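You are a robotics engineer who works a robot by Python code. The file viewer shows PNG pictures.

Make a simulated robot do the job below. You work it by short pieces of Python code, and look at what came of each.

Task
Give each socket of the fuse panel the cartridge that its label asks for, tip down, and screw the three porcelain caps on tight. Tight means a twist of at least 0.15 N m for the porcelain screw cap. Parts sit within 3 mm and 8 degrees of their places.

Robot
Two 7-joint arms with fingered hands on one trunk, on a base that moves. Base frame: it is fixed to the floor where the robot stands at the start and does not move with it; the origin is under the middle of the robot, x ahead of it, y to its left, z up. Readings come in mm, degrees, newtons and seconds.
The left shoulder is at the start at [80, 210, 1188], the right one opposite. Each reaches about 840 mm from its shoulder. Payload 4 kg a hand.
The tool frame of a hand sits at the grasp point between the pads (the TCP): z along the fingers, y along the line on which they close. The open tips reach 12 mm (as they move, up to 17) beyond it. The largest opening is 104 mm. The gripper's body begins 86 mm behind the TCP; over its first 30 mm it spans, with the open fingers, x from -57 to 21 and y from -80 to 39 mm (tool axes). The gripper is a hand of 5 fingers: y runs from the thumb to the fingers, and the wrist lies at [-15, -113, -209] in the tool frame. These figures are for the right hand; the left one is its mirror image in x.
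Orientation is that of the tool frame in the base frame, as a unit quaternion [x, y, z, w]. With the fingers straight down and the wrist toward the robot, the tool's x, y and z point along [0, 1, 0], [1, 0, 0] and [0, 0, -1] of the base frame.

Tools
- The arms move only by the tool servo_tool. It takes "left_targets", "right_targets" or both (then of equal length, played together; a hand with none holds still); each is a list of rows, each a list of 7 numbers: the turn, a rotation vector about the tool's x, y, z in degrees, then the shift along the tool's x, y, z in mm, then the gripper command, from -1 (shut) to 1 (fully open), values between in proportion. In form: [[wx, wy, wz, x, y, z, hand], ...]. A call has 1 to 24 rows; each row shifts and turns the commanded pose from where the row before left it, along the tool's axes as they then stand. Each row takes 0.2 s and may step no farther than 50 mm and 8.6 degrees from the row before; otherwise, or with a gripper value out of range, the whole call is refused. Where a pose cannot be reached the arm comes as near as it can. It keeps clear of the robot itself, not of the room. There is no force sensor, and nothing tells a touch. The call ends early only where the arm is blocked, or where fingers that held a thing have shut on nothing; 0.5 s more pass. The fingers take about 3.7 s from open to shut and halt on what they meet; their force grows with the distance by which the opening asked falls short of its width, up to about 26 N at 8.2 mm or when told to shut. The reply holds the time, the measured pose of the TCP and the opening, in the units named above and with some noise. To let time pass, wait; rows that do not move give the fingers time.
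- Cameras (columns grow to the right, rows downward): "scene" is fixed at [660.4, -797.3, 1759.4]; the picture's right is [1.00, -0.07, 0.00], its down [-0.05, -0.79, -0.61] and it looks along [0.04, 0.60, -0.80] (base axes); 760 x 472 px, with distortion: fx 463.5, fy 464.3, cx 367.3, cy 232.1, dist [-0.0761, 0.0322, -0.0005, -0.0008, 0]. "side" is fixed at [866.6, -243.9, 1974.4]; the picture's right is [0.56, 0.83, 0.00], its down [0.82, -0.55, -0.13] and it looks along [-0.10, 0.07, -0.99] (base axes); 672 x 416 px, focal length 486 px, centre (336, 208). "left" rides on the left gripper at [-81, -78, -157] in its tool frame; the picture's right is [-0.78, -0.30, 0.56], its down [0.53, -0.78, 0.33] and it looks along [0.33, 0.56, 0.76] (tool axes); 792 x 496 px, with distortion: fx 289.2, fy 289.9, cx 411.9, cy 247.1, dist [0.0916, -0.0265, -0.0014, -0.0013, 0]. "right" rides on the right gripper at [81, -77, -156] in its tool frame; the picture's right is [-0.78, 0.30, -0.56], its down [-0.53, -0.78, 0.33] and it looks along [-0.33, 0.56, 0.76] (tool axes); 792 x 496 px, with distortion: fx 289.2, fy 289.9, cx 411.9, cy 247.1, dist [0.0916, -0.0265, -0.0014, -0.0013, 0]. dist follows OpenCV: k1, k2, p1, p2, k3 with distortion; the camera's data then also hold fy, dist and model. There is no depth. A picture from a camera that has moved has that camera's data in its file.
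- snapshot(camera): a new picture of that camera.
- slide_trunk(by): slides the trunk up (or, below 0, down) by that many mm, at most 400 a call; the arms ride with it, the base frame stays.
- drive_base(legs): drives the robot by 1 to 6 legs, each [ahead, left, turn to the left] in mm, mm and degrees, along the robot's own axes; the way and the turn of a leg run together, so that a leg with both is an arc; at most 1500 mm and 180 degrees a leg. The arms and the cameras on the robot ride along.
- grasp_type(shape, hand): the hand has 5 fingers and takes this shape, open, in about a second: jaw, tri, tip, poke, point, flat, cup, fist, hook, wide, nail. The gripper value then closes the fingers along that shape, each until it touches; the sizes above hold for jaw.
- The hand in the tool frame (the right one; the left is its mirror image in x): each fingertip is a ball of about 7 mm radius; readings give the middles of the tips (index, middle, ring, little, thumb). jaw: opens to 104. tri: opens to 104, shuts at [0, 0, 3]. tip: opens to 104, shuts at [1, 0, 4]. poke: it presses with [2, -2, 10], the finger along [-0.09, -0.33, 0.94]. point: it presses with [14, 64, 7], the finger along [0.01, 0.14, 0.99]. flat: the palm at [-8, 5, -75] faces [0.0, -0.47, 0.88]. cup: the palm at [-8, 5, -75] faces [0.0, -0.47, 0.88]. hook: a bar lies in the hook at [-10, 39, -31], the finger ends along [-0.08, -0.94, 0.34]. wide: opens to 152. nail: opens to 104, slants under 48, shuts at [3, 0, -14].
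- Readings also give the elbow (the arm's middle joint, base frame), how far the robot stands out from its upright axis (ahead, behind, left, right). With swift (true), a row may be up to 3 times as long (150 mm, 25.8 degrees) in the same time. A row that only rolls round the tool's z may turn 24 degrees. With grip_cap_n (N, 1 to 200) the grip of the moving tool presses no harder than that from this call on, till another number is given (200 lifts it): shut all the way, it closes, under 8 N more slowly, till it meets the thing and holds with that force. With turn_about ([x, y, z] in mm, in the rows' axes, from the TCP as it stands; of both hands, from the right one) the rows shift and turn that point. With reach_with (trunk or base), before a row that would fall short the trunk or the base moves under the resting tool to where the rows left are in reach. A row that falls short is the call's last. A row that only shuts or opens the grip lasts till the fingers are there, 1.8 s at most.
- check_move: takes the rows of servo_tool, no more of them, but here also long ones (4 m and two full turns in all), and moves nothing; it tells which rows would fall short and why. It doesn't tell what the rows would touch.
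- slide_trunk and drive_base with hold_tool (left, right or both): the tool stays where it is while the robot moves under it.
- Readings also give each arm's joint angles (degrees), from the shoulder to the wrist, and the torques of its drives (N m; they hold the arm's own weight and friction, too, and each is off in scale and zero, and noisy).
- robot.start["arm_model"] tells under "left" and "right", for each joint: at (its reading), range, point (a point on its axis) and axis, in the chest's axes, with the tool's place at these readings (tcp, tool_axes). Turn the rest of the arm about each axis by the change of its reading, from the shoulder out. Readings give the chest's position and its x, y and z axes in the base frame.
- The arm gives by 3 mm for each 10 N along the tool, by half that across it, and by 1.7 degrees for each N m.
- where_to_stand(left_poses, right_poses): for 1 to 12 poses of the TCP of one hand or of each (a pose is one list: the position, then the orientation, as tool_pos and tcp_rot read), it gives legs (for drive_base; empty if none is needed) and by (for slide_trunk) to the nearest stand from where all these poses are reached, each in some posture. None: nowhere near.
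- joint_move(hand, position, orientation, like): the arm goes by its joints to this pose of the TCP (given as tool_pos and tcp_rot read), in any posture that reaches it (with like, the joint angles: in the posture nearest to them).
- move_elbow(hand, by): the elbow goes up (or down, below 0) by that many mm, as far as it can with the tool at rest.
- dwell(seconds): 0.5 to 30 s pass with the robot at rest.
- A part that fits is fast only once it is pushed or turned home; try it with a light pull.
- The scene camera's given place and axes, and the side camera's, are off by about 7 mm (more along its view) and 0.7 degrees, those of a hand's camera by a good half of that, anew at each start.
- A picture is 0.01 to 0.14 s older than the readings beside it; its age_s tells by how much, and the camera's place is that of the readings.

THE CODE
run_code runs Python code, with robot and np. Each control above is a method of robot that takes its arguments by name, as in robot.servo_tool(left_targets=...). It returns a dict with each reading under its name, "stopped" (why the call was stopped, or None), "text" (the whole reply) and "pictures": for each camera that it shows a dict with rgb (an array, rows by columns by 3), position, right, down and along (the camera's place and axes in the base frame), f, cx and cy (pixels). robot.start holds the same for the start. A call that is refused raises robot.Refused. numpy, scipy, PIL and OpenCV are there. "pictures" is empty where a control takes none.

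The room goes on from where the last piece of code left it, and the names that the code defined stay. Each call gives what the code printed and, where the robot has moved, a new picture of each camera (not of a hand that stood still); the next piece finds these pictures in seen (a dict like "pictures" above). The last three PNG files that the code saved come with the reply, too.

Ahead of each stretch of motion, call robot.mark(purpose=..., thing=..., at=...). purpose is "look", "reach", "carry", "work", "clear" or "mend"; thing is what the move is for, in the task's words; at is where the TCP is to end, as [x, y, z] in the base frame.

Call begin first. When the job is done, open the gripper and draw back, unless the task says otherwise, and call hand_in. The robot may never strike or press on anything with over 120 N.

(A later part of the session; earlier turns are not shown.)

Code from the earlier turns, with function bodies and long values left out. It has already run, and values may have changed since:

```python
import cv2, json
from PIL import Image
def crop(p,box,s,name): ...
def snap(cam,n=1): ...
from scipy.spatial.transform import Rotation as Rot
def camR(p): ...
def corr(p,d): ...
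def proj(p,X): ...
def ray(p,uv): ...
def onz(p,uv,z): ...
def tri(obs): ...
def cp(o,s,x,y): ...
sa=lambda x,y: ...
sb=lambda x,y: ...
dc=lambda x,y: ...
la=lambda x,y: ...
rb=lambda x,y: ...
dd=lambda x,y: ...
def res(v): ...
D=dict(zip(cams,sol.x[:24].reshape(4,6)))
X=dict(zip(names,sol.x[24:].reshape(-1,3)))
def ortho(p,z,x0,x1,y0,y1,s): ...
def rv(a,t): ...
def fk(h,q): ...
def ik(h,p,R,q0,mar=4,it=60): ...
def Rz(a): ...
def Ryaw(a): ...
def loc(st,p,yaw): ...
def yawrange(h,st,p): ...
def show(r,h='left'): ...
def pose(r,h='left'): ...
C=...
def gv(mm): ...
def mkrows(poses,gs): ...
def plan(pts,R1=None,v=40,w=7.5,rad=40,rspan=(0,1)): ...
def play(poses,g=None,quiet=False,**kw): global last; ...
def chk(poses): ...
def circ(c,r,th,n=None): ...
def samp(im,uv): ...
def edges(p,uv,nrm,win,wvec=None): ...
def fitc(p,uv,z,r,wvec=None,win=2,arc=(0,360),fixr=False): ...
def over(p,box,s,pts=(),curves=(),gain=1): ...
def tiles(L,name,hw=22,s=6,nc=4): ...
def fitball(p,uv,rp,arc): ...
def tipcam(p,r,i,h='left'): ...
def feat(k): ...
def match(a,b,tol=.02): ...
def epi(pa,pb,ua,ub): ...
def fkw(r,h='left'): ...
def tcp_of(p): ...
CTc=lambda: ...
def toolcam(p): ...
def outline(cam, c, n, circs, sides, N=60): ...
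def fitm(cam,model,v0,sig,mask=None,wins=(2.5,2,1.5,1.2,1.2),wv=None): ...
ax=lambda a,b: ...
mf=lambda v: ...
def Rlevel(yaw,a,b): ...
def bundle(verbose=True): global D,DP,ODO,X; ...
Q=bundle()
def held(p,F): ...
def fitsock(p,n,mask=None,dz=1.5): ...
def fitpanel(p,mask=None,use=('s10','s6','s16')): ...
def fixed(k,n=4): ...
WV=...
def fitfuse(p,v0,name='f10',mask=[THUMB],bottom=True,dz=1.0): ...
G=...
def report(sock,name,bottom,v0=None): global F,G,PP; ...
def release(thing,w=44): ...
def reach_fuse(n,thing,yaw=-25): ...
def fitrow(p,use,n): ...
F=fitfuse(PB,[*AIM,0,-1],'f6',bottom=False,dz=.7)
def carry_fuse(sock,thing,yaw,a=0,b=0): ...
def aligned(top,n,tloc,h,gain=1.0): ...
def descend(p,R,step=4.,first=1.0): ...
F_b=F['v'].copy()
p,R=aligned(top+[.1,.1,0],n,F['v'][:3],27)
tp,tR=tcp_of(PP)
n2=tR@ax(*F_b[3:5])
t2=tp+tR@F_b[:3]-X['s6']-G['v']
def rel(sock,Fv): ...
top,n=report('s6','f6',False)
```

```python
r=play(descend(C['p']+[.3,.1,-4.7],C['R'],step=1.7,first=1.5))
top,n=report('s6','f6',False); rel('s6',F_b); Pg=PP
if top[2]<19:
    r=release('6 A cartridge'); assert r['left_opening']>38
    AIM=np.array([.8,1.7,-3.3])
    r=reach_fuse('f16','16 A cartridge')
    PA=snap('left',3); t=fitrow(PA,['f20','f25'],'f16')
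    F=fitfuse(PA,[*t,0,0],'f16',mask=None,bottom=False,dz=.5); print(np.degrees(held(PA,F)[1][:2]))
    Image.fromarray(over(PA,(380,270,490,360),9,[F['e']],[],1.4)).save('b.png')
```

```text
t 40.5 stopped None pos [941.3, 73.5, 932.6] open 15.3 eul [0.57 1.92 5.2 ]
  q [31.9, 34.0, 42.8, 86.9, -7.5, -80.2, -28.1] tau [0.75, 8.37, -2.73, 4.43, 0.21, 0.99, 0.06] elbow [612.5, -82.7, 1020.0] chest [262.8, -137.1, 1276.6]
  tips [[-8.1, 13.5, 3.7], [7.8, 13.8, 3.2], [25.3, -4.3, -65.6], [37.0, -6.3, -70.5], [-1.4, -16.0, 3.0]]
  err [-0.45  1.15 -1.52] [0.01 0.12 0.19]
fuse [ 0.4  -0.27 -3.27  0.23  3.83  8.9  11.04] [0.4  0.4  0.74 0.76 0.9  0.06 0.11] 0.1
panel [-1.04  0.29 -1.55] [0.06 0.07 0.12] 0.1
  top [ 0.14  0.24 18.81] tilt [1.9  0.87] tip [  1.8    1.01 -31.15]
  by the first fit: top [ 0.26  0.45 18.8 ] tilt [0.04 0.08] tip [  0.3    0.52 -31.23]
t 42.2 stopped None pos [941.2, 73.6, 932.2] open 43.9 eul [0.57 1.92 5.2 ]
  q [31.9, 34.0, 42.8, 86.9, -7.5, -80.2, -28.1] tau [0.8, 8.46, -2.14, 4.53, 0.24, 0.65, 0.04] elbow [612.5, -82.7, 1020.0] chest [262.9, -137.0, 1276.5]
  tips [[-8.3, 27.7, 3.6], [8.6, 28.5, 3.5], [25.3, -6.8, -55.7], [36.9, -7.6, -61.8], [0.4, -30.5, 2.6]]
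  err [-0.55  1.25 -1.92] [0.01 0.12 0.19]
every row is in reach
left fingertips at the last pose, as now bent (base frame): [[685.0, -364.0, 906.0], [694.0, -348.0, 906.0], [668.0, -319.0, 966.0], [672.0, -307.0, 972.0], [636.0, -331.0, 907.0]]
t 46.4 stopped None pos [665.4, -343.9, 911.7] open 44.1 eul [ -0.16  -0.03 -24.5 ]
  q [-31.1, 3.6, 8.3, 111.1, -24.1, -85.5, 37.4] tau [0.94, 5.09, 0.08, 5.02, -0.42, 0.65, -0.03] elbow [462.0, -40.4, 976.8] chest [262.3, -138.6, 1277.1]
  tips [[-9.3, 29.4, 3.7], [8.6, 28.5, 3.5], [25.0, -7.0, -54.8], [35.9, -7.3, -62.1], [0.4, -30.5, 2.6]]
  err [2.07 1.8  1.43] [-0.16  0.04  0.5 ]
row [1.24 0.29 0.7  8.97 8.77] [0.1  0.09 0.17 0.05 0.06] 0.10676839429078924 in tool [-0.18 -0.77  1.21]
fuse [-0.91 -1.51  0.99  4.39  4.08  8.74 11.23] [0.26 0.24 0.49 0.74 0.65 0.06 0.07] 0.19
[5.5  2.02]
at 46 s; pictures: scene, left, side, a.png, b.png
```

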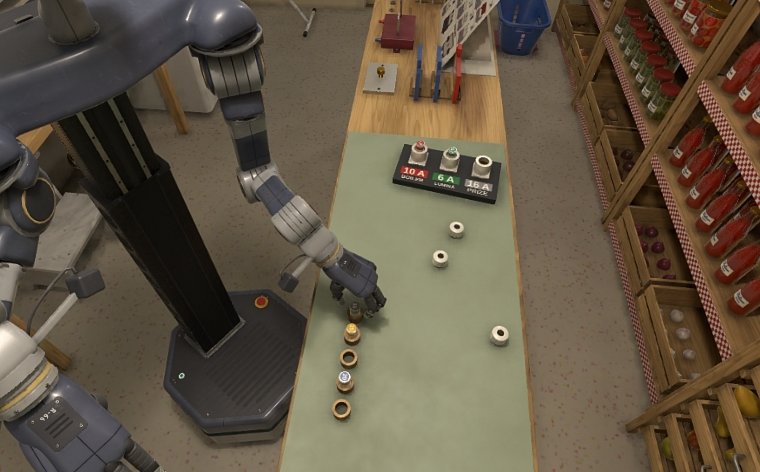

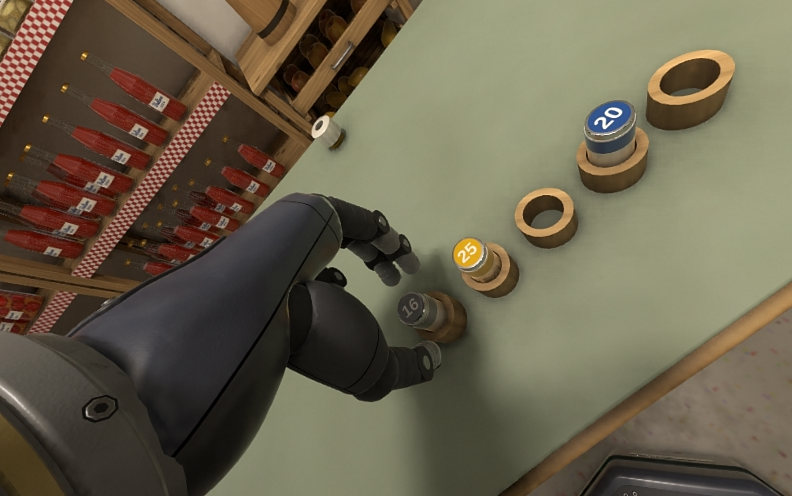

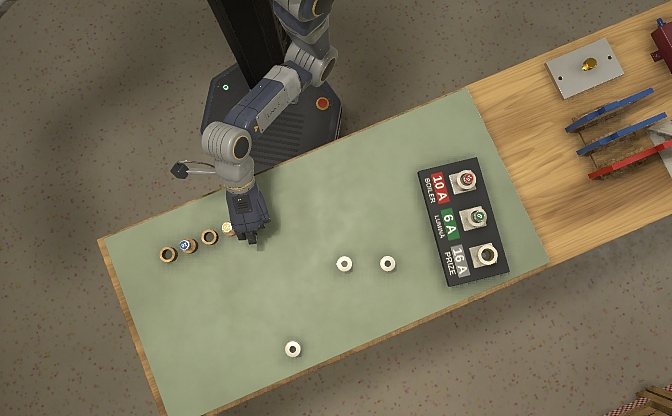

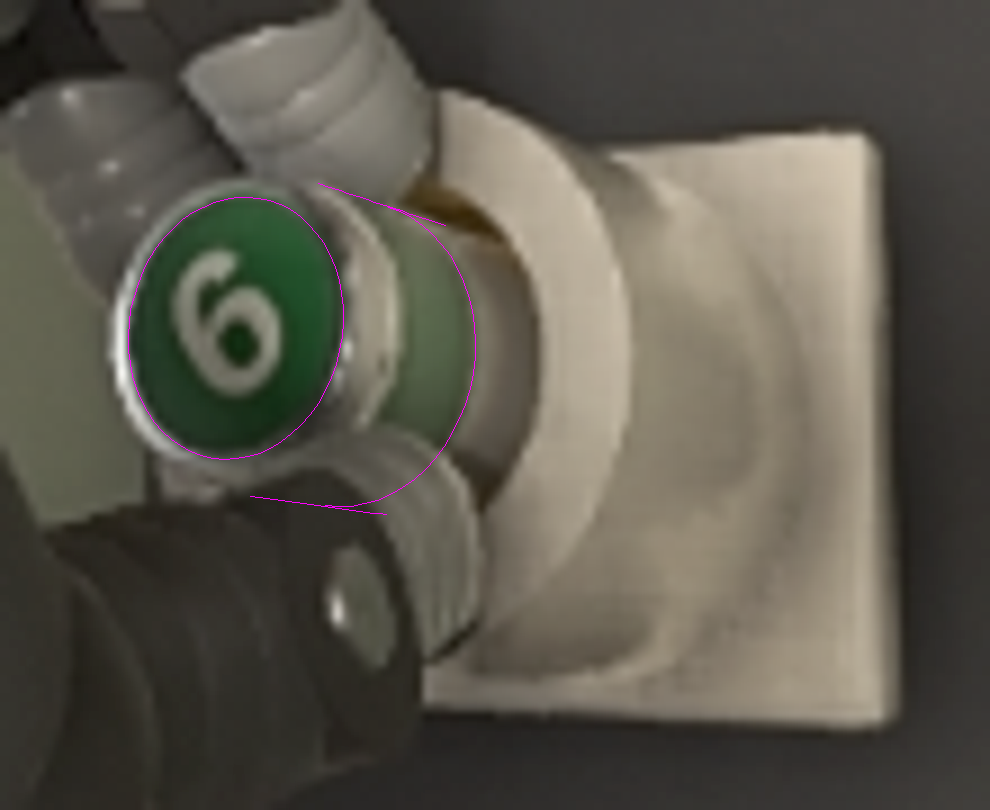

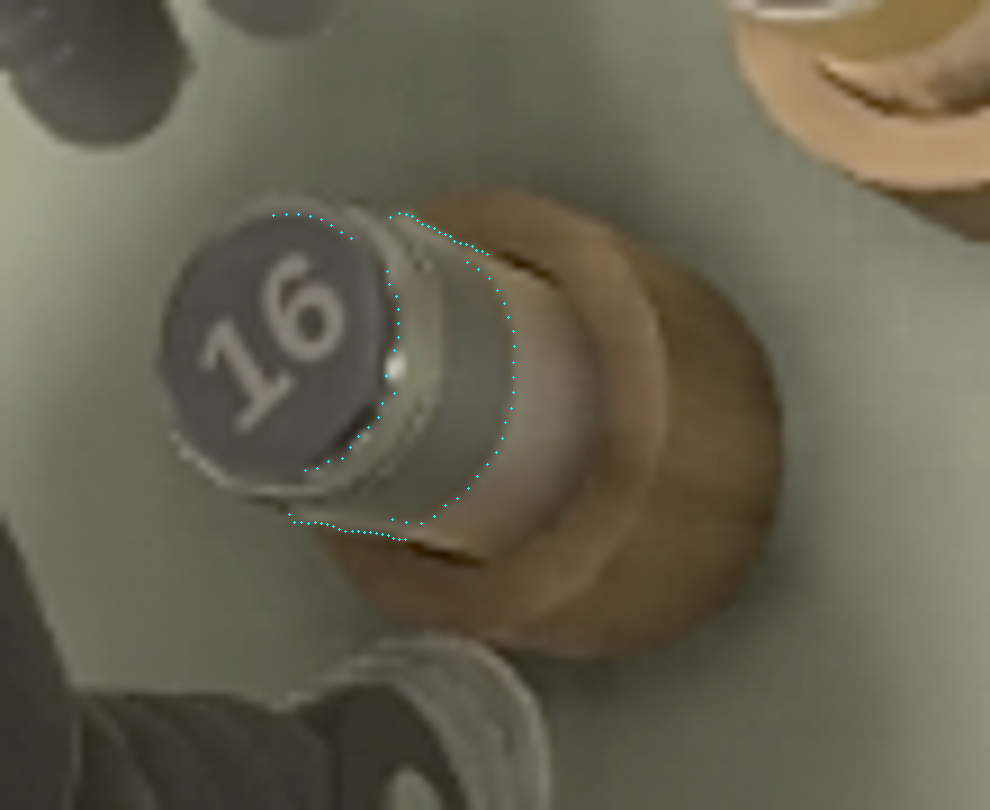

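```python
PA16=PA; t16=t.copy()
tgt=C['p']+C['R']@np.array([-.8,-2.1,4.3])
robot.mark(purpose='reach',thing='16 A cartridge',at=tgt.tolist())
r=play([(tgt,C['R'])]*2,[gv(36),-1],grip_cap_n=12)
PB16=snap('left',3); t=fitrow(PB16,['f20','f25'],'f16'); F=fitfuse(PB16,[*t,0,0],'f16',bottom=False,dz=.5); print(np.degrees(held(PB16,F)[1][:2]))
Image.fromarray(over(PB16,(380,270,490,360),9,[],outline(toolcam(PB16),t,ax(0,0),[(0,8.8,0),(15,11,1)],[(5,26,11)]),1.4)).save('a.png')
```

```text
t 48.5 stopped None pos [662.8, -342.1, 906.8] open 15.0 eul [ -0.19   0.12 -25.07]
  q [-31.3, 2.7, 8.0, 110.9, -24.1, -84.5, 37.9] tau [0.21, 3.96, -0.38, 5.14, -0.43, 0.69, 0.05] elbow [461.7, -34.0, 978.8] chest [262.3, -138.5, 1277.1]
  tips [[-7.8, 15.6, 3.5], [9.4, 15.5, 4.0], [24.9, -7.5, -59.7], [35.1, -7.1, -66.0], [0.3, -14.9, 3.1]]
  err [1.71 3.44 0.83] [-0.12  0.19 -0.07]
row [-1.53  1.2   0.52  9.38  8.71] [0.13 0.09 0.19 0.08 0.06] 0.16680996714894547 in tool [ 0.33  1.64 -5.05]
fuse [-0.52  1.37 -5.19  4.86  3.03  8.75 11.01] [0.28 0.31 0.48 0.85 1.12 0.06 0.11] 0.21
[4.69 3.  ]
at 48 s; pictures: scene, left, side, a.png
```

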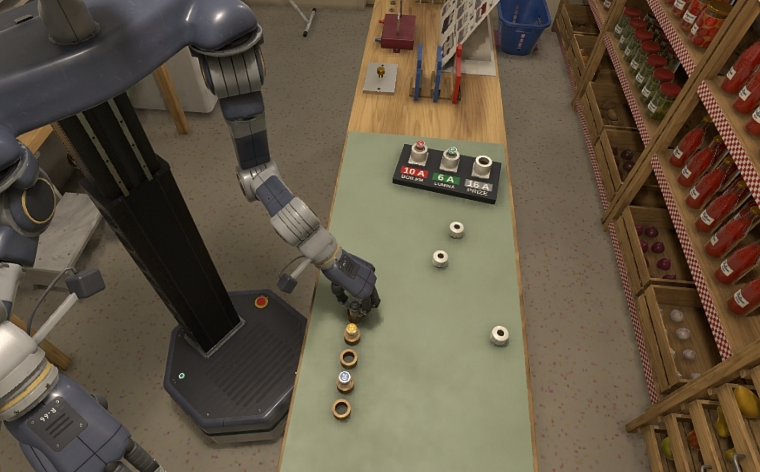

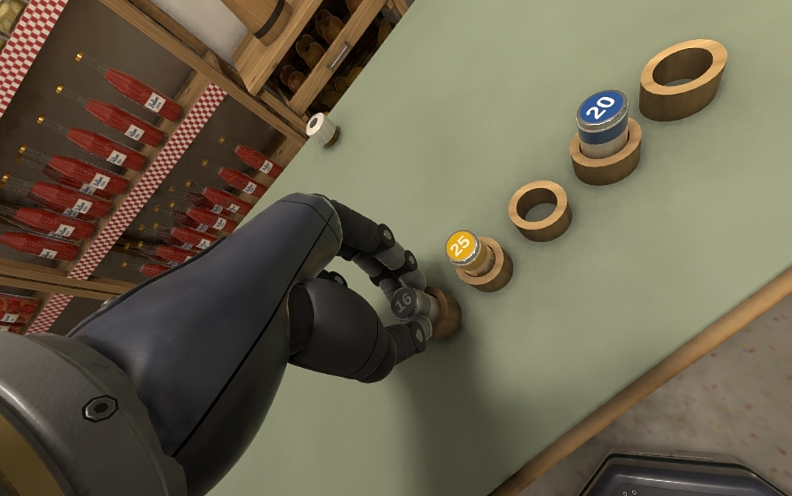

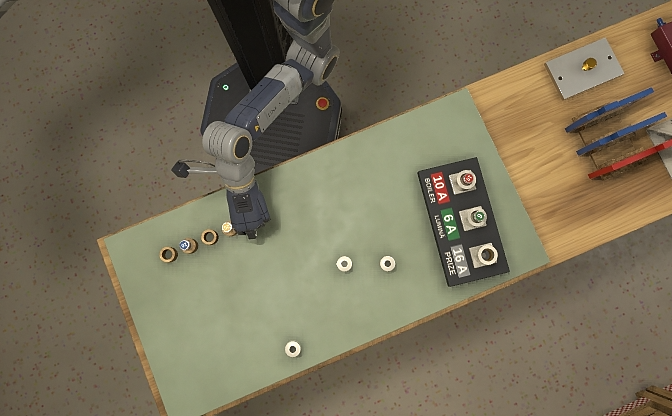

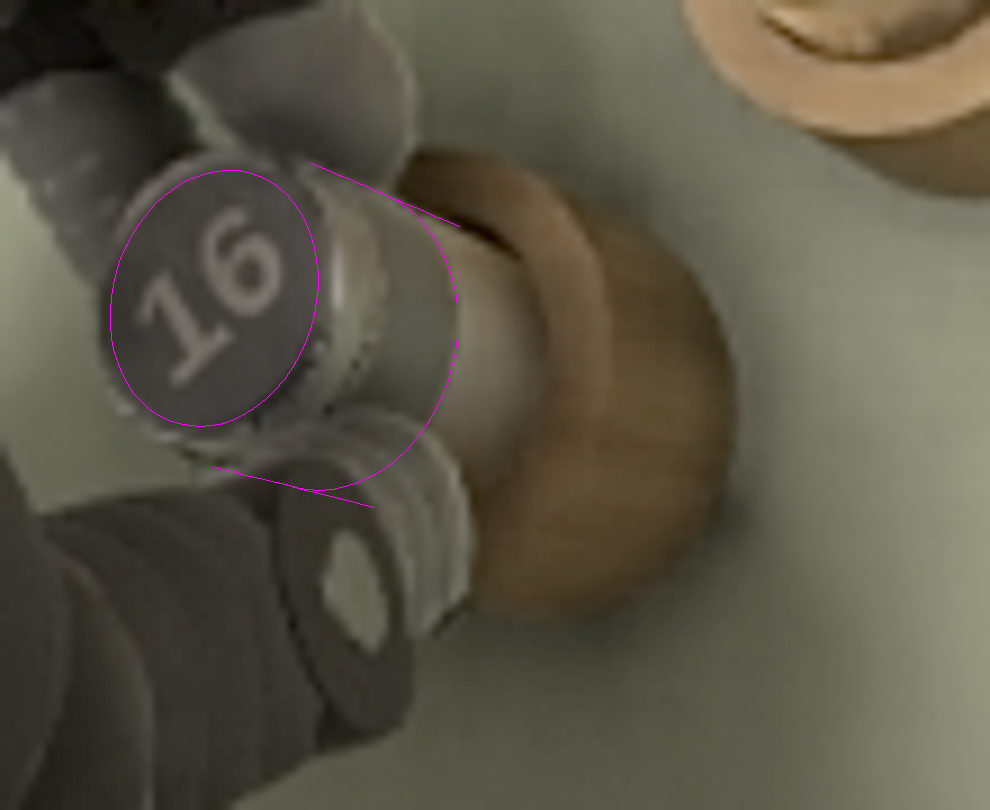

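```python
q=corr(PB16,D['left']); th=np.linspace(0,2*np.pi,60); use=['f20','f25']
g=fitm(q,lambda v:[proj(q,circ(X[k]+v[:3],v[3+i],th)) for i,k in enumerate(use)],[-1.5,1.5,0,8.9,8.75],[3,3,2,.1,.1],wins=(4,3,2,1.5,1.2),wv={0:(1,0,-.7),1:WV['f25'][0]})
tp,tR=tcp_of(PB16); t=tR.T@(X['f16']+g['v'][:3]-tp); print(g['v'],g['mad'],t); tB16=t.copy()
F['v'][:5]=[*t,0,0]
r=carry_fuse('s16','16 A cartridge',5)
top,n=report('s16','f16',True)
Image.fromarray(over(PP,(380,270,490,360),9,[F['e']],[],1.2)).save('b.png')
```

```text
[-0.95  1.17 -0.37  8.95  8.76] 0.10606454144566146 [ 0.55  2.17 -4.16]
every row is in reach
left fingertips at the last pose, as now bent (base frame): [[1035.0, 39.0, 951.0], [1034.0, 56.0, 951.0], [1011.0, 70.0, 1015.0], [1010.0, 81.0, 1021.0], [1005.0, 44.0, 952.0]]
t 53.5 stopped None pos [1019.7, 46.1, 955.4] open 15.5 eul [-0.24  0.09  4.94]
  q [33.7, 45.1, 38.0, 72.0, -12.8, -74.1, -22.6] tau [0.45, 11.05, -3.25, 4.71, 0.29, 0.8, 0.15] elbow [659.8, -85.8, 1056.1] chest [264.4, -137.6, 1276.8]
  tips [[-9.3, 14.5, 3.9], [9.4, 15.5, 4.0], [24.6, -4.6, -65.8], [37.4, -5.5, -70.0], [0.3, -14.9, 3.1]]
  err [-0.23  2.66 -1.42] [-0.25  0.07 -0.06]
fuse [ 0.43  1.62 -5.09 -0.6  -0.85  8.74 11.09] [0.46 0.44 0.74 0.49 0.47 0.06 0.1 ] 0.1
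panel [-1.44  0.55 -1.62] [0.05 0.12 0.23] 0.1
  top [-0.12  0.79 41.96] tilt [-0.86 -0.98] tip [-0.87 -0.06 -8.03]
at 54 s; pictures: scene, left, side, a.png, b.png
```

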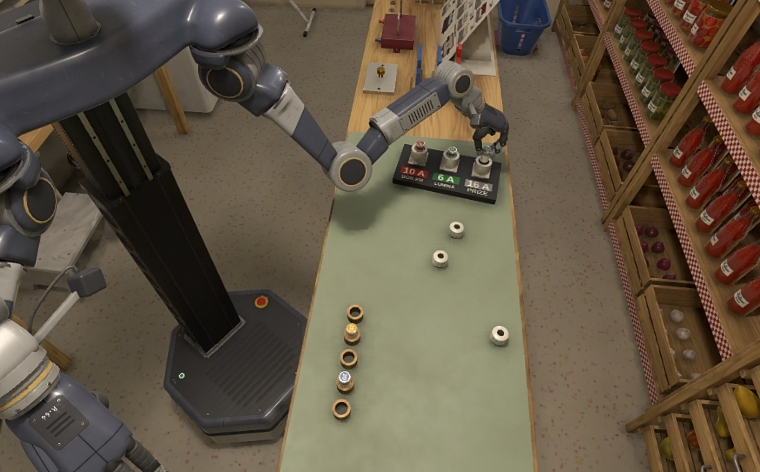

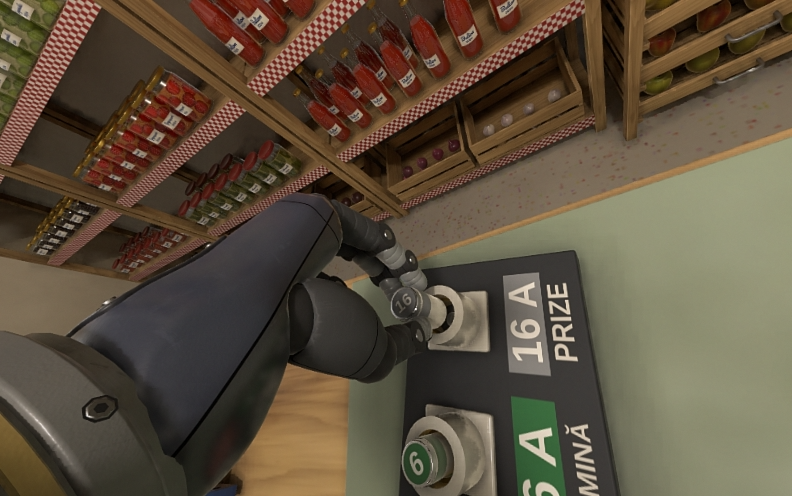

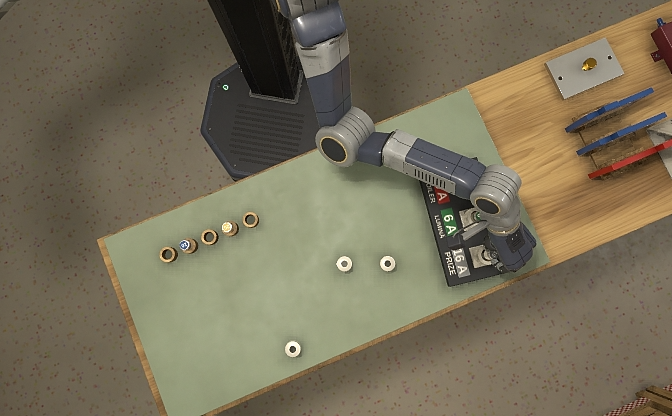

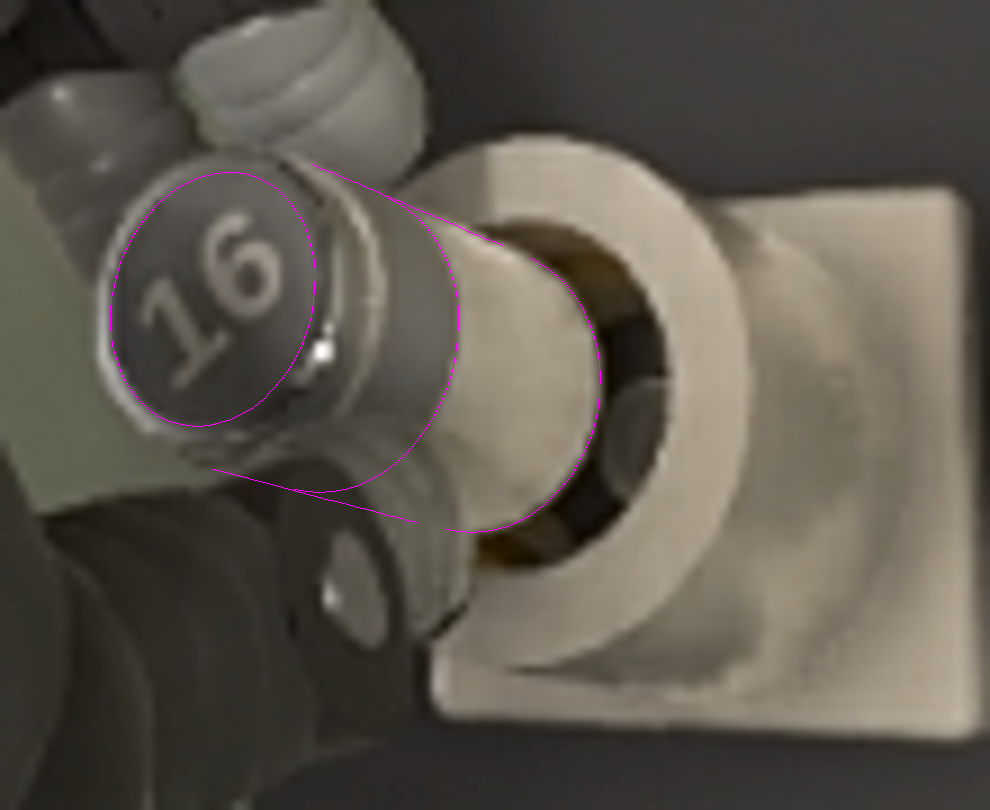

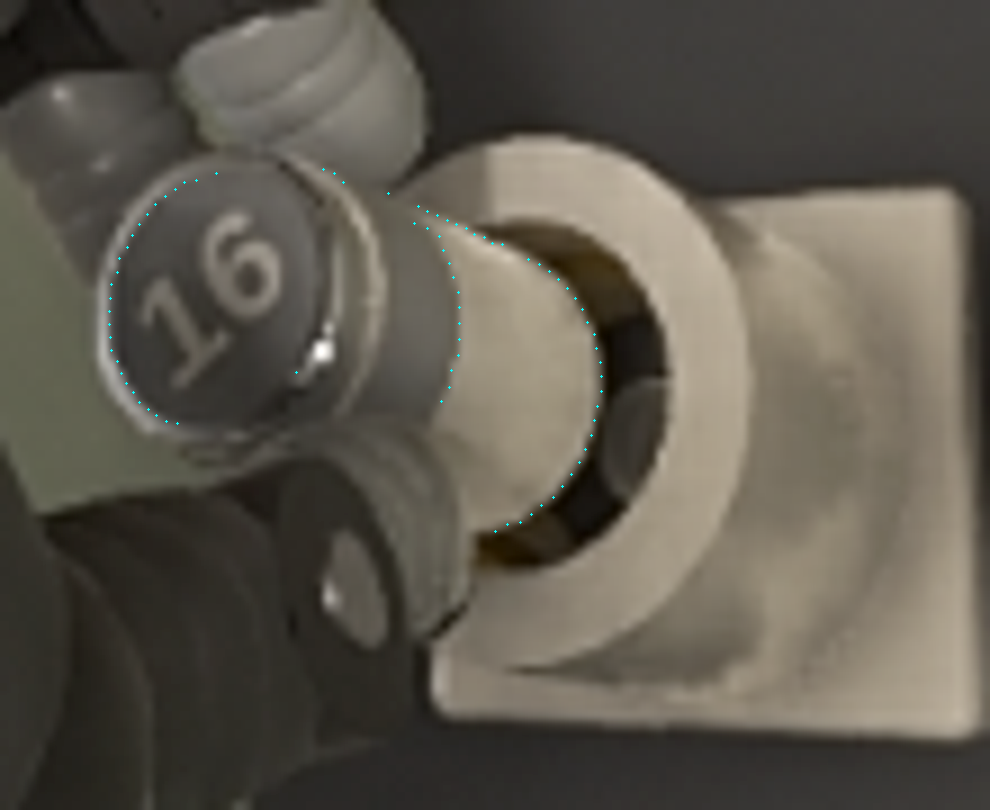

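```python
F=fitfuse(PP,[.7,1.9,-4.3,-.6,-.85],'f16',dz=.3); F_b=F['v'].copy(); top,n=rel('s16',F_b)
p,R=aligned(top,n,F_b[:3],26.5)
r=play(descend(p,R,first=2))
top,n=report('s16','f16',False); top,n=rel('s16',F_b)
```

```text
fuse [ 0.85  2.02 -4.41 -0.95 -1.14  8.75 11.1 ] [0.23 0.22 0.29 0.42 0.42 0.06 0.1 ] 0.11
  by the first fit: top [ 0.24  1.25 41.28] tilt [-1.12 -1.36] tip [-0.73  0.06 -8.71]
t 55.0 stopped None pos [1018.8, 44.3, 940.2] open 15.5 eul [ 1.09 -1.02  4.93]
  q [32.6, 42.6, 37.8, 72.3, -12.5, -70.7, -22.2] tau [0.76, 11.08, -2.88, 5.81, 0.36, 1.0, 0.05] elbow [651.4, -88.4, 1045.8] chest [264.5, -137.6, 1276.8]
  tips [[-9.3, 14.5, 3.9], [9.4, 15.5, 4.0], [24.6, -4.6, -65.8], [37.4, -5.5, -70.0], [0.3, -14.9, 3.1]]
  err [-0.97  2.   -1.78] [-0.19  0.19 -0.06]
fuse [-0.23  0.99 -5.47  2.53  3.    8.76 11.04] [0.45 0.41 0.76 0.93 1.07 0.06 0.11] 0.2
panel [-0.74  0.85 -1.44] [0.06 0.17 0.3 ] 0.1
  top [-1.49 -1.88 27.87] tilt [3.69 3.97] tip [  1.72   1.58 -21.91]
  by the first fit: top [-0.55 -0.69 26.84] tilt [-0.12  0.15] tip [ -0.66  -0.56 -23.17]
at 55 s; pictures: scene, left, side, a.png
```

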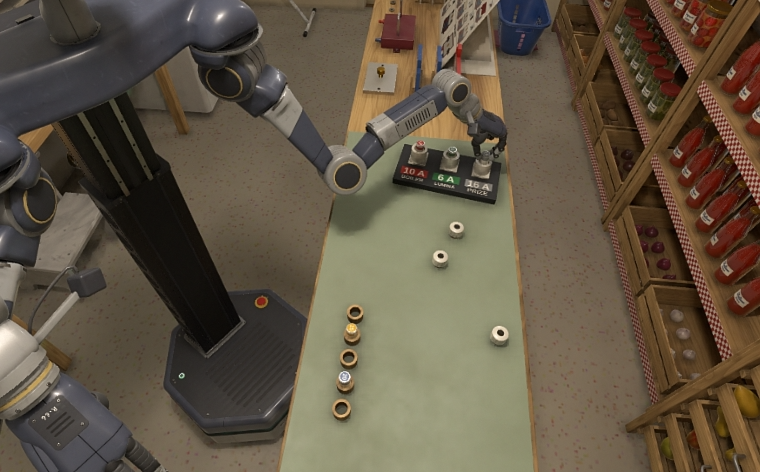

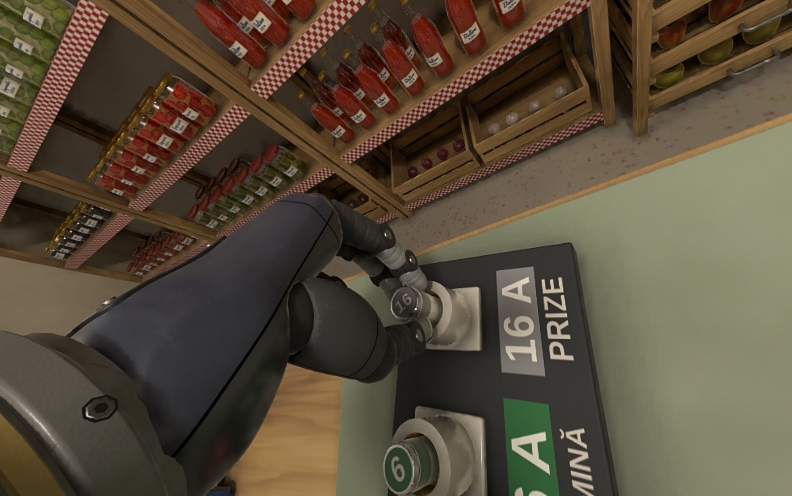

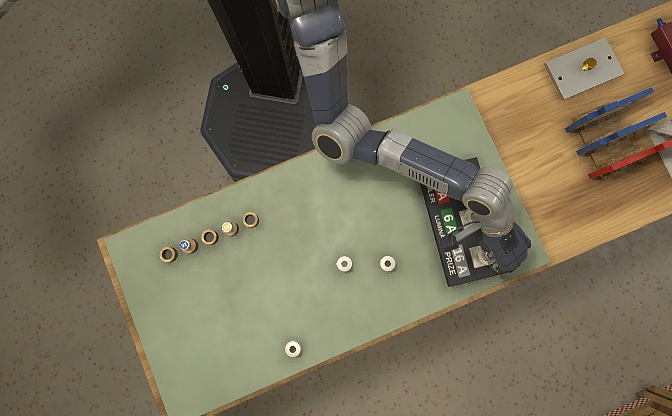

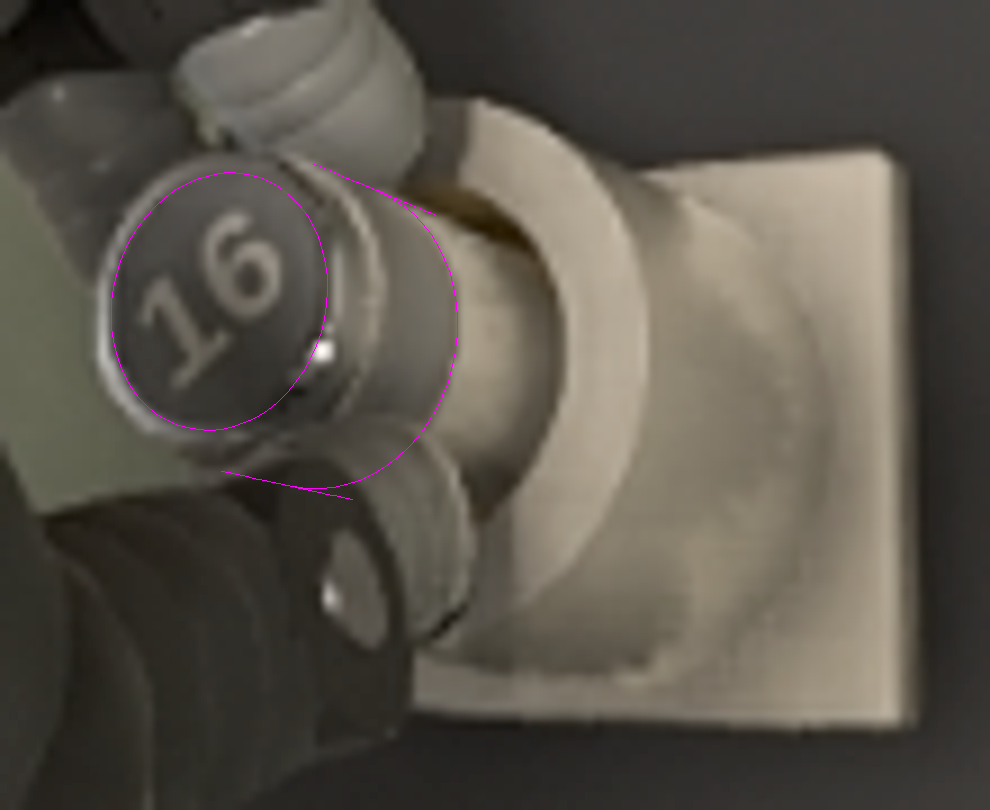

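```python
def shift_px(pa,pb,box=(394,291,413,314)):
    a=cv2.cvtColor(pa['rgb'],cv2.COLOR_RGB2GRAY).astype('f4'); b=cv2.cvtColor(pb['rgb'],cv2.COLOR_RGB2GRAY).astype('f4'); x0,y0,x1,y1=box
    A=cv2.resize(a[y0:y1,x0:x1],None,fx=10,fy=10,interpolation=cv2.INTER_CUBIC); B=cv2.resize(b[y0-4:y1+4,x0-4:x1+4],None,fx=10,fy=10,interpolation=cv2.INTER_CUBIC)
    _,mx,_,l=cv2.minMaxLoc(cv2.matchTemplate(B,A,cv2.TM_CCOEFF_NORMED)); return (np.array(l)-40)/10,round(mx,2)
Pa=PP
r=play(descend(C['p']+[.45,.3,-5.2],C['R'],step=1.6,first=.5))
top,n=report('s16','f16',False); top,n=rel('s16',F_b); sh=shift_px(Pa,PP); print(sh)
if top[2]<22.8 and abs(sh[0]).max()<.5:
    r=play(descend(C['p']+[-top[0]*.6,-top[1]*.6,17.6-top[2]],C['R'],step=1.7,first=1.5))
    top,n=report('s16','f16',False); top,n=rel('s16',F_b); print(shift_px(Pa,PP))
```

```text
t 56.2 stopped None pos [1019.2, 44.2, 935.3] open 15.5 eul [ 1.17 -1.1   4.93]
  q [32.7, 42.2, 37.9, 71.8, -12.3, -69.8, -22.2] tau [0.57, 11.08, -3.02, 4.41, 0.19, 0.99, 0.09] elbow [650.1, -86.6, 1045.9] chest [264.3, -137.7, 1276.8]
  tips [[-9.3, 14.5, 3.9], [9.0, 13.5, 2.8], [24.6, -4.6, -65.8], [37.4, -5.5, -70.0], [0.3, -14.9, 3.1]]
  err [-1.02  1.6  -1.48] [-0.1   0.12 -0.06]
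fuse [-0.7   0.39 -6.31  3.77  3.39  8.75 11.04] [0.43 0.4  0.75 0.81 1.02 0.06 0.11] 0.16
panel [-2.03  0.13  0.64] [0.07 0.2  0.34] 0.1
  top [-1.81 -2.27 23.89] tilt [4.07 5.2 ] tip [  1.74   2.27 -25.78]
  by the first fit: top [-0.29 -0.55 22.05] tilt [-0.02  0.12] tip [ -0.3   -0.44 -27.97]
(array([-0.1,  0.2]), 0.99)
t 57.0 stopped None pos [1018.3, 43.7, 932.0] open 15.5 eul [ 1.01 -1.1   4.93]
  q [32.9, 42.0, 38.0, 71.3, -12.1, -69.2, -22.4] tau [0.82, 10.53, -2.51, 4.13, 0.04, 0.75, 0.0] elbow [648.5, -84.1, 1041.4] chest [264.1, -137.7, 1276.8]
  tips [[-9.3, 14.5, 3.9], [9.0, 13.5, 2.8], [24.6, -4.6, -65.8], [37.4, -5.5, -70.0], [0.0, -15.0, 3.0]]
  err [-2.09  0.77 -0.33] [-0.26  0.11 -0.06]
fuse [-0.83  0.27 -6.7   2.78  3.04  8.74 11.04] [0.43 0.4  0.75 0.86 0.99 0.05 0.11] 0.11
panel [-0.97 -0.18 -0.01] [0.07 0.2  0.35] 0.1
  top [-1.62 -1.39 20.71] tilt [3.82 4.18] tip [  1.72   2.26 -29.05]
  by the first fit: top [ 0.01  0.49 18.48] tilt [-0.01  0.11] tip [  0.     0.58 -31.53]
(array([-0.2,  0.2]), 0.97)
at 57 s; pictures: scene, left, side, a.png
```

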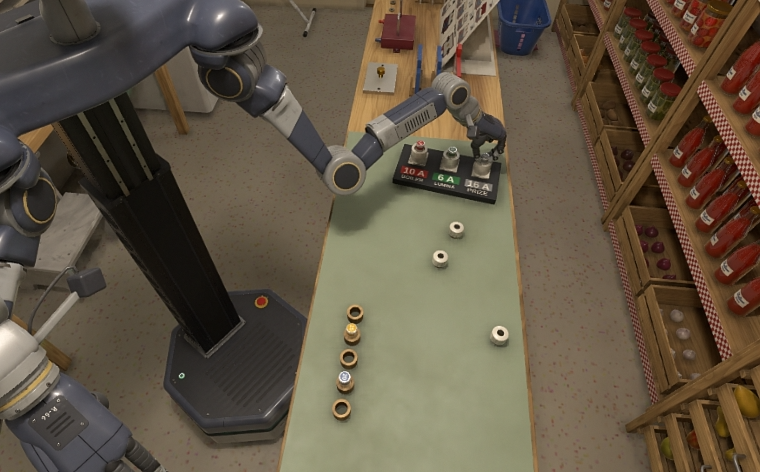

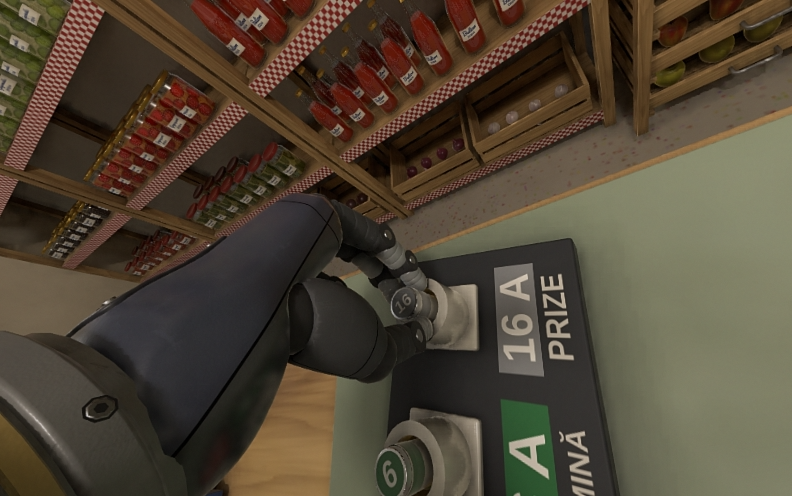

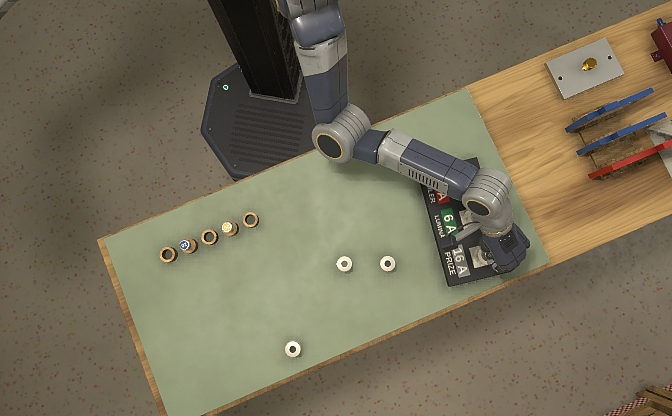

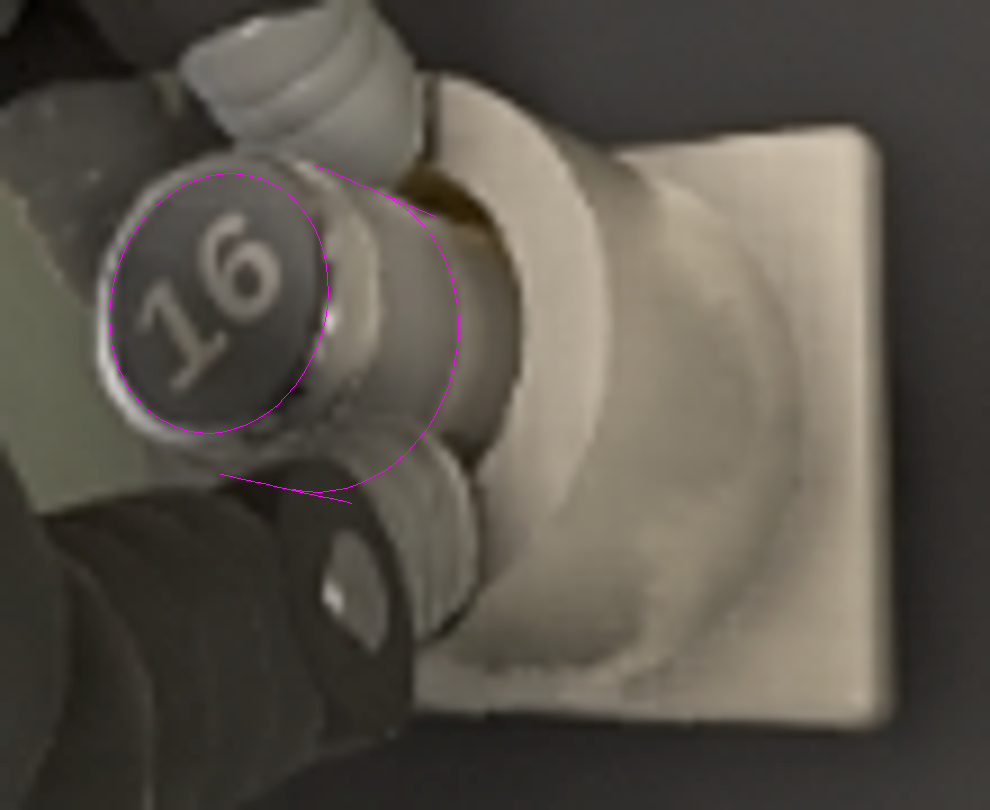

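```python
dnz=np.array([0,0,-1.]); ims=[]
for q,n in [(Q['left'],'cA'),(Q['left'],'cB'),(Q['L6'],'cA'),(corr(PA16,D['left']),'cC')]:
    mod=lambda v:outline(q,v[:3],dnz,[(0,v[3],0),(v[4],v[3],1),(0,v[5],0),(v[6],v[7],1)],[(1,20,v[3])])
    g=fitm(q,mod,[*X[n][:2],892.5,18,21,7,31,13],[3,3,.3,2,4,2,1,1],wins=(2.5,2,1.5,1,1)); print(n,g['v'],g['sd'])
    u=proj(q,X[n]-[0,0,12])[0].astype(int); hw=20 if q is Q['left'] else (50 if n=='cA' else 25)
    ims.append(over(q,(u[0]-hw,u[1]-hw,u[0]+hw,u[1]+hw),250/hw,[],g['cv'],1.3))
Image.fromarray(np.vstack([np.hstack(ims[:2]),np.hstack(ims[2:])])).save('a.png')
def ck(ps):
    t=robot.check_move(left_targets=mkrows(ps,[C['g']]*len(ps)))['text']; return t.split('left fingertips')[0]
for s,cap,y0,ys in [('s10','cA',60,[150,100,50,0,-30,-60,-90,-120,-150]),('s6','cB',40,[110,50,0,-30,-50,-70,-90]),('s16','cC',-10,[80,40,0,-30,-45,-60])]:
    ps=[(C['p']+[0,0,50],C['R']),(X[cap]+[0,0,60],Ryaw(y0)),(X[cap]+[0,0,-7],Ryaw(y0)),(X[cap]+[0,0,90],Ryaw(y0)),(X[s]+[0,0,70],Ryaw(ys[0]))]+[(X[s]+[0,0,18],Ryaw(y)) for y in ys]
    print(s,ck(ps))
```

```text
cA [ 918.8  -143.18  892.49   16.69   21.28    7.03   30.11   11.92] [0.38 0.16 0.3  0.18 0.56 0.17 0.92 0.54]
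cB [ 866.32 -223.1   892.49   16.92   21.19    7.14   29.93   11.73] [0.32 0.19 0.3  0.15 0.5  0.14 0.89 0.52]
cA [ 918.72 -144.41  892.5    17.66   20.48    7.66   30.86   12.95] [0.24 0.3  0.3  0.25 0.34 0.22 0.58 0.37]
cC [ 958.73 -418.19  892.56   16.59   21.71    7.1    31.08   13.31] [0.72 0.13 0.29 0.16 0.28 0.17 0.48 0.65]
s10 every row is in reach

s6 every row is in reach

s16 every row is in reach
at 57 s; pictures: scene, side, a.png
```

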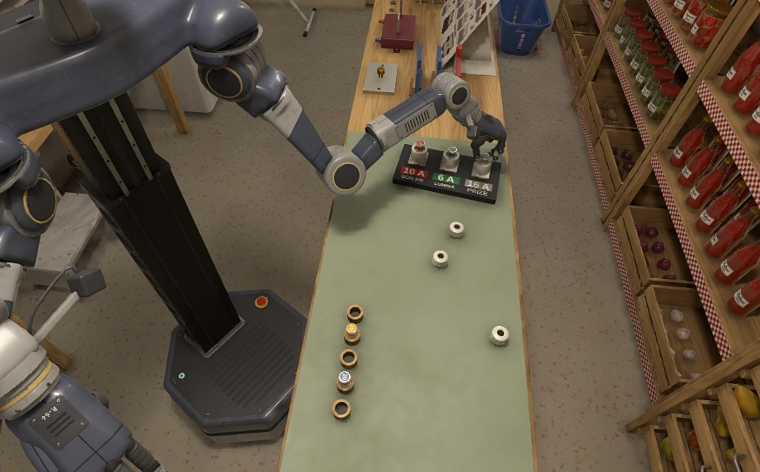

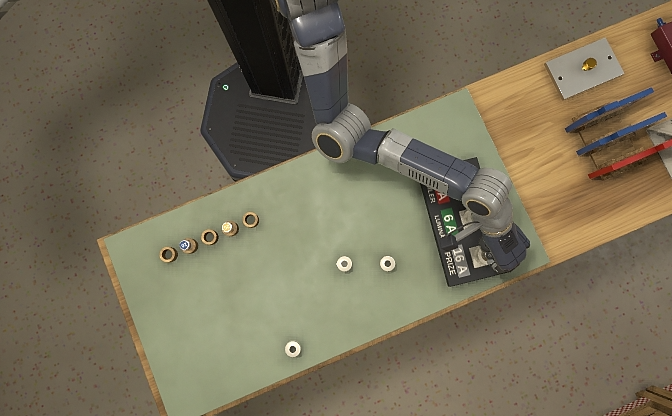

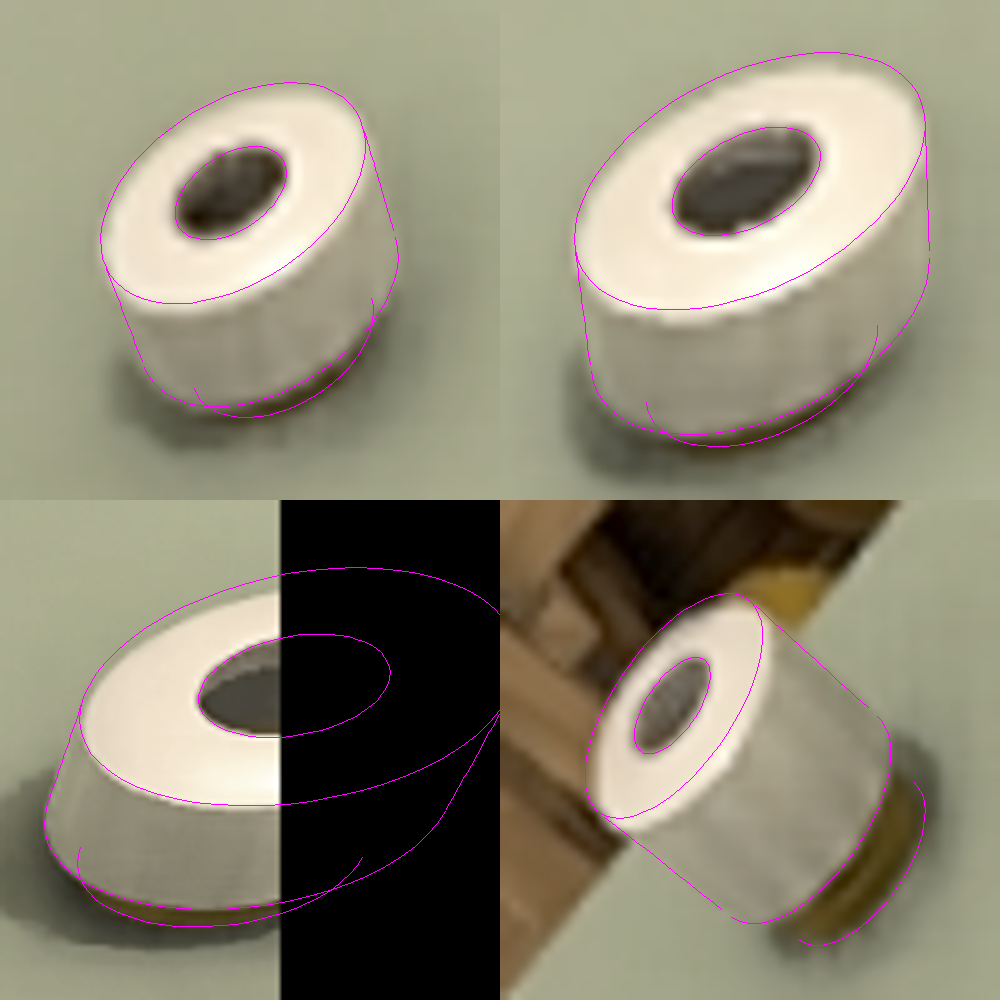

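```python
CAIM=np.array([.5,1.2,-5.5])
def reach_cap(n,yaw,w=56):
    R=Ryaw(yaw); tgt=X[n]-R@CAIM
    ps=plan([C['p']+[0,0,50],np.r_[tgt[:2],960],tgt+[0,0,10]],R,v=45,w=8.4,rad=28,rspan=(.04,.95))+[(tgt+[0,0,5],R),(tgt+[0,0,4],R)]
    assert chk(ps).startswith('every row')
    robot.mark(purpose='reach',thing='porcelain screw cap',at=tgt.tolist()); return play(ps,gv(w))
r=release('16 A cartridge',40); assert r['left_opening']>35
r=reach_cap('cA',70)
PC=snap('left',3); q=corr(PC,D['left'])
mod=lambda v:outline(q,v[:3],dnz,[(v[6],v[3],0),(v[4],v[3],1),(0,v[5],0)],[(2,20,v[3])])
g=fitm(q,mod,[*X['cA'],17,21,7.2,1.2],[3,3,.3,2,4,2,1],wins=(4,3,2,1.5,1,1)); print(g['v'],g['sd'],g['mad'])
tp,tR=tcp_of(PC); print(tR.T@(g['v'][:3]-tp))
Image.fromarray(np.hstack([over(PC,(365,255,465,365),6,[],g['cv'],1.2),over(PC,(365,255,465,365),6,[],[],1.2)])).save('a.png')
```

```text
t 58.5 stopped None pos [1019.5, 45.2, 931.5] open 41.2 eul [ 1.09 -1.02  4.86]
  q [32.9, 42.0, 38.0, 71.3, -12.1, -69.1, -22.4] tau [0.34, 11.15, -3.02, 5.53, 0.17, 0.77, 0.03] elbow [648.5, -84.1, 1041.4] chest [264.3, -137.6, 1276.8]
  tips [[-8.8, 28.6, 3.7], [7.8, 27.7, 3.8], [24.5, -5.4, -58.2], [37.1, -6.8, -63.7], [0.5, -27.9, 2.8]]
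  err [-0.89  2.27 -0.83] [-0.18  0.19 -0.13]
every row is in reach
left fingertips at the last pose, as now bent (base frame): [[937.0, -120.0, 887.0], [920.0, -115.0, 887.0], [893.0, -140.0, 948.0], [882.0, -137.0, 955.0], [909.0, -169.0, 888.0]]
t 61.4 stopped None pos [917.4, -142.9, 890.7] open 55.1 eul [ 0.09  0.13 69.96]
  q [-4.0, 39.8, 36.8, 66.1, -59.5, -93.6, 79.8] tau [0.87, 10.26, -2.91, 4.2, -0.55, 0.03, -0.09] elbow [574.8, -181.6, 1038.7] chest [263.0, -137.6, 1277.9]
  tips [[-8.5, 34.5, 3.5], [7.9, 34.7, 4.1], [24.2, -6.9, -55.4], [36.0, -8.9, -61.0], [0.0, -36.8, 3.2]]
  err [-1.35  1.85 -0.77] [-0.09  0.13 -0.04]
[ 917.1  -144.55  892.97   16.76   21.59    7.41    1.78] [0.13 0.22 0.3  0.09 0.34 0.08 0.22] 0.16258342251821986
[ 0.96  1.69 -0.17]
at 61 s; pictures: scene, left, side, a.png
```

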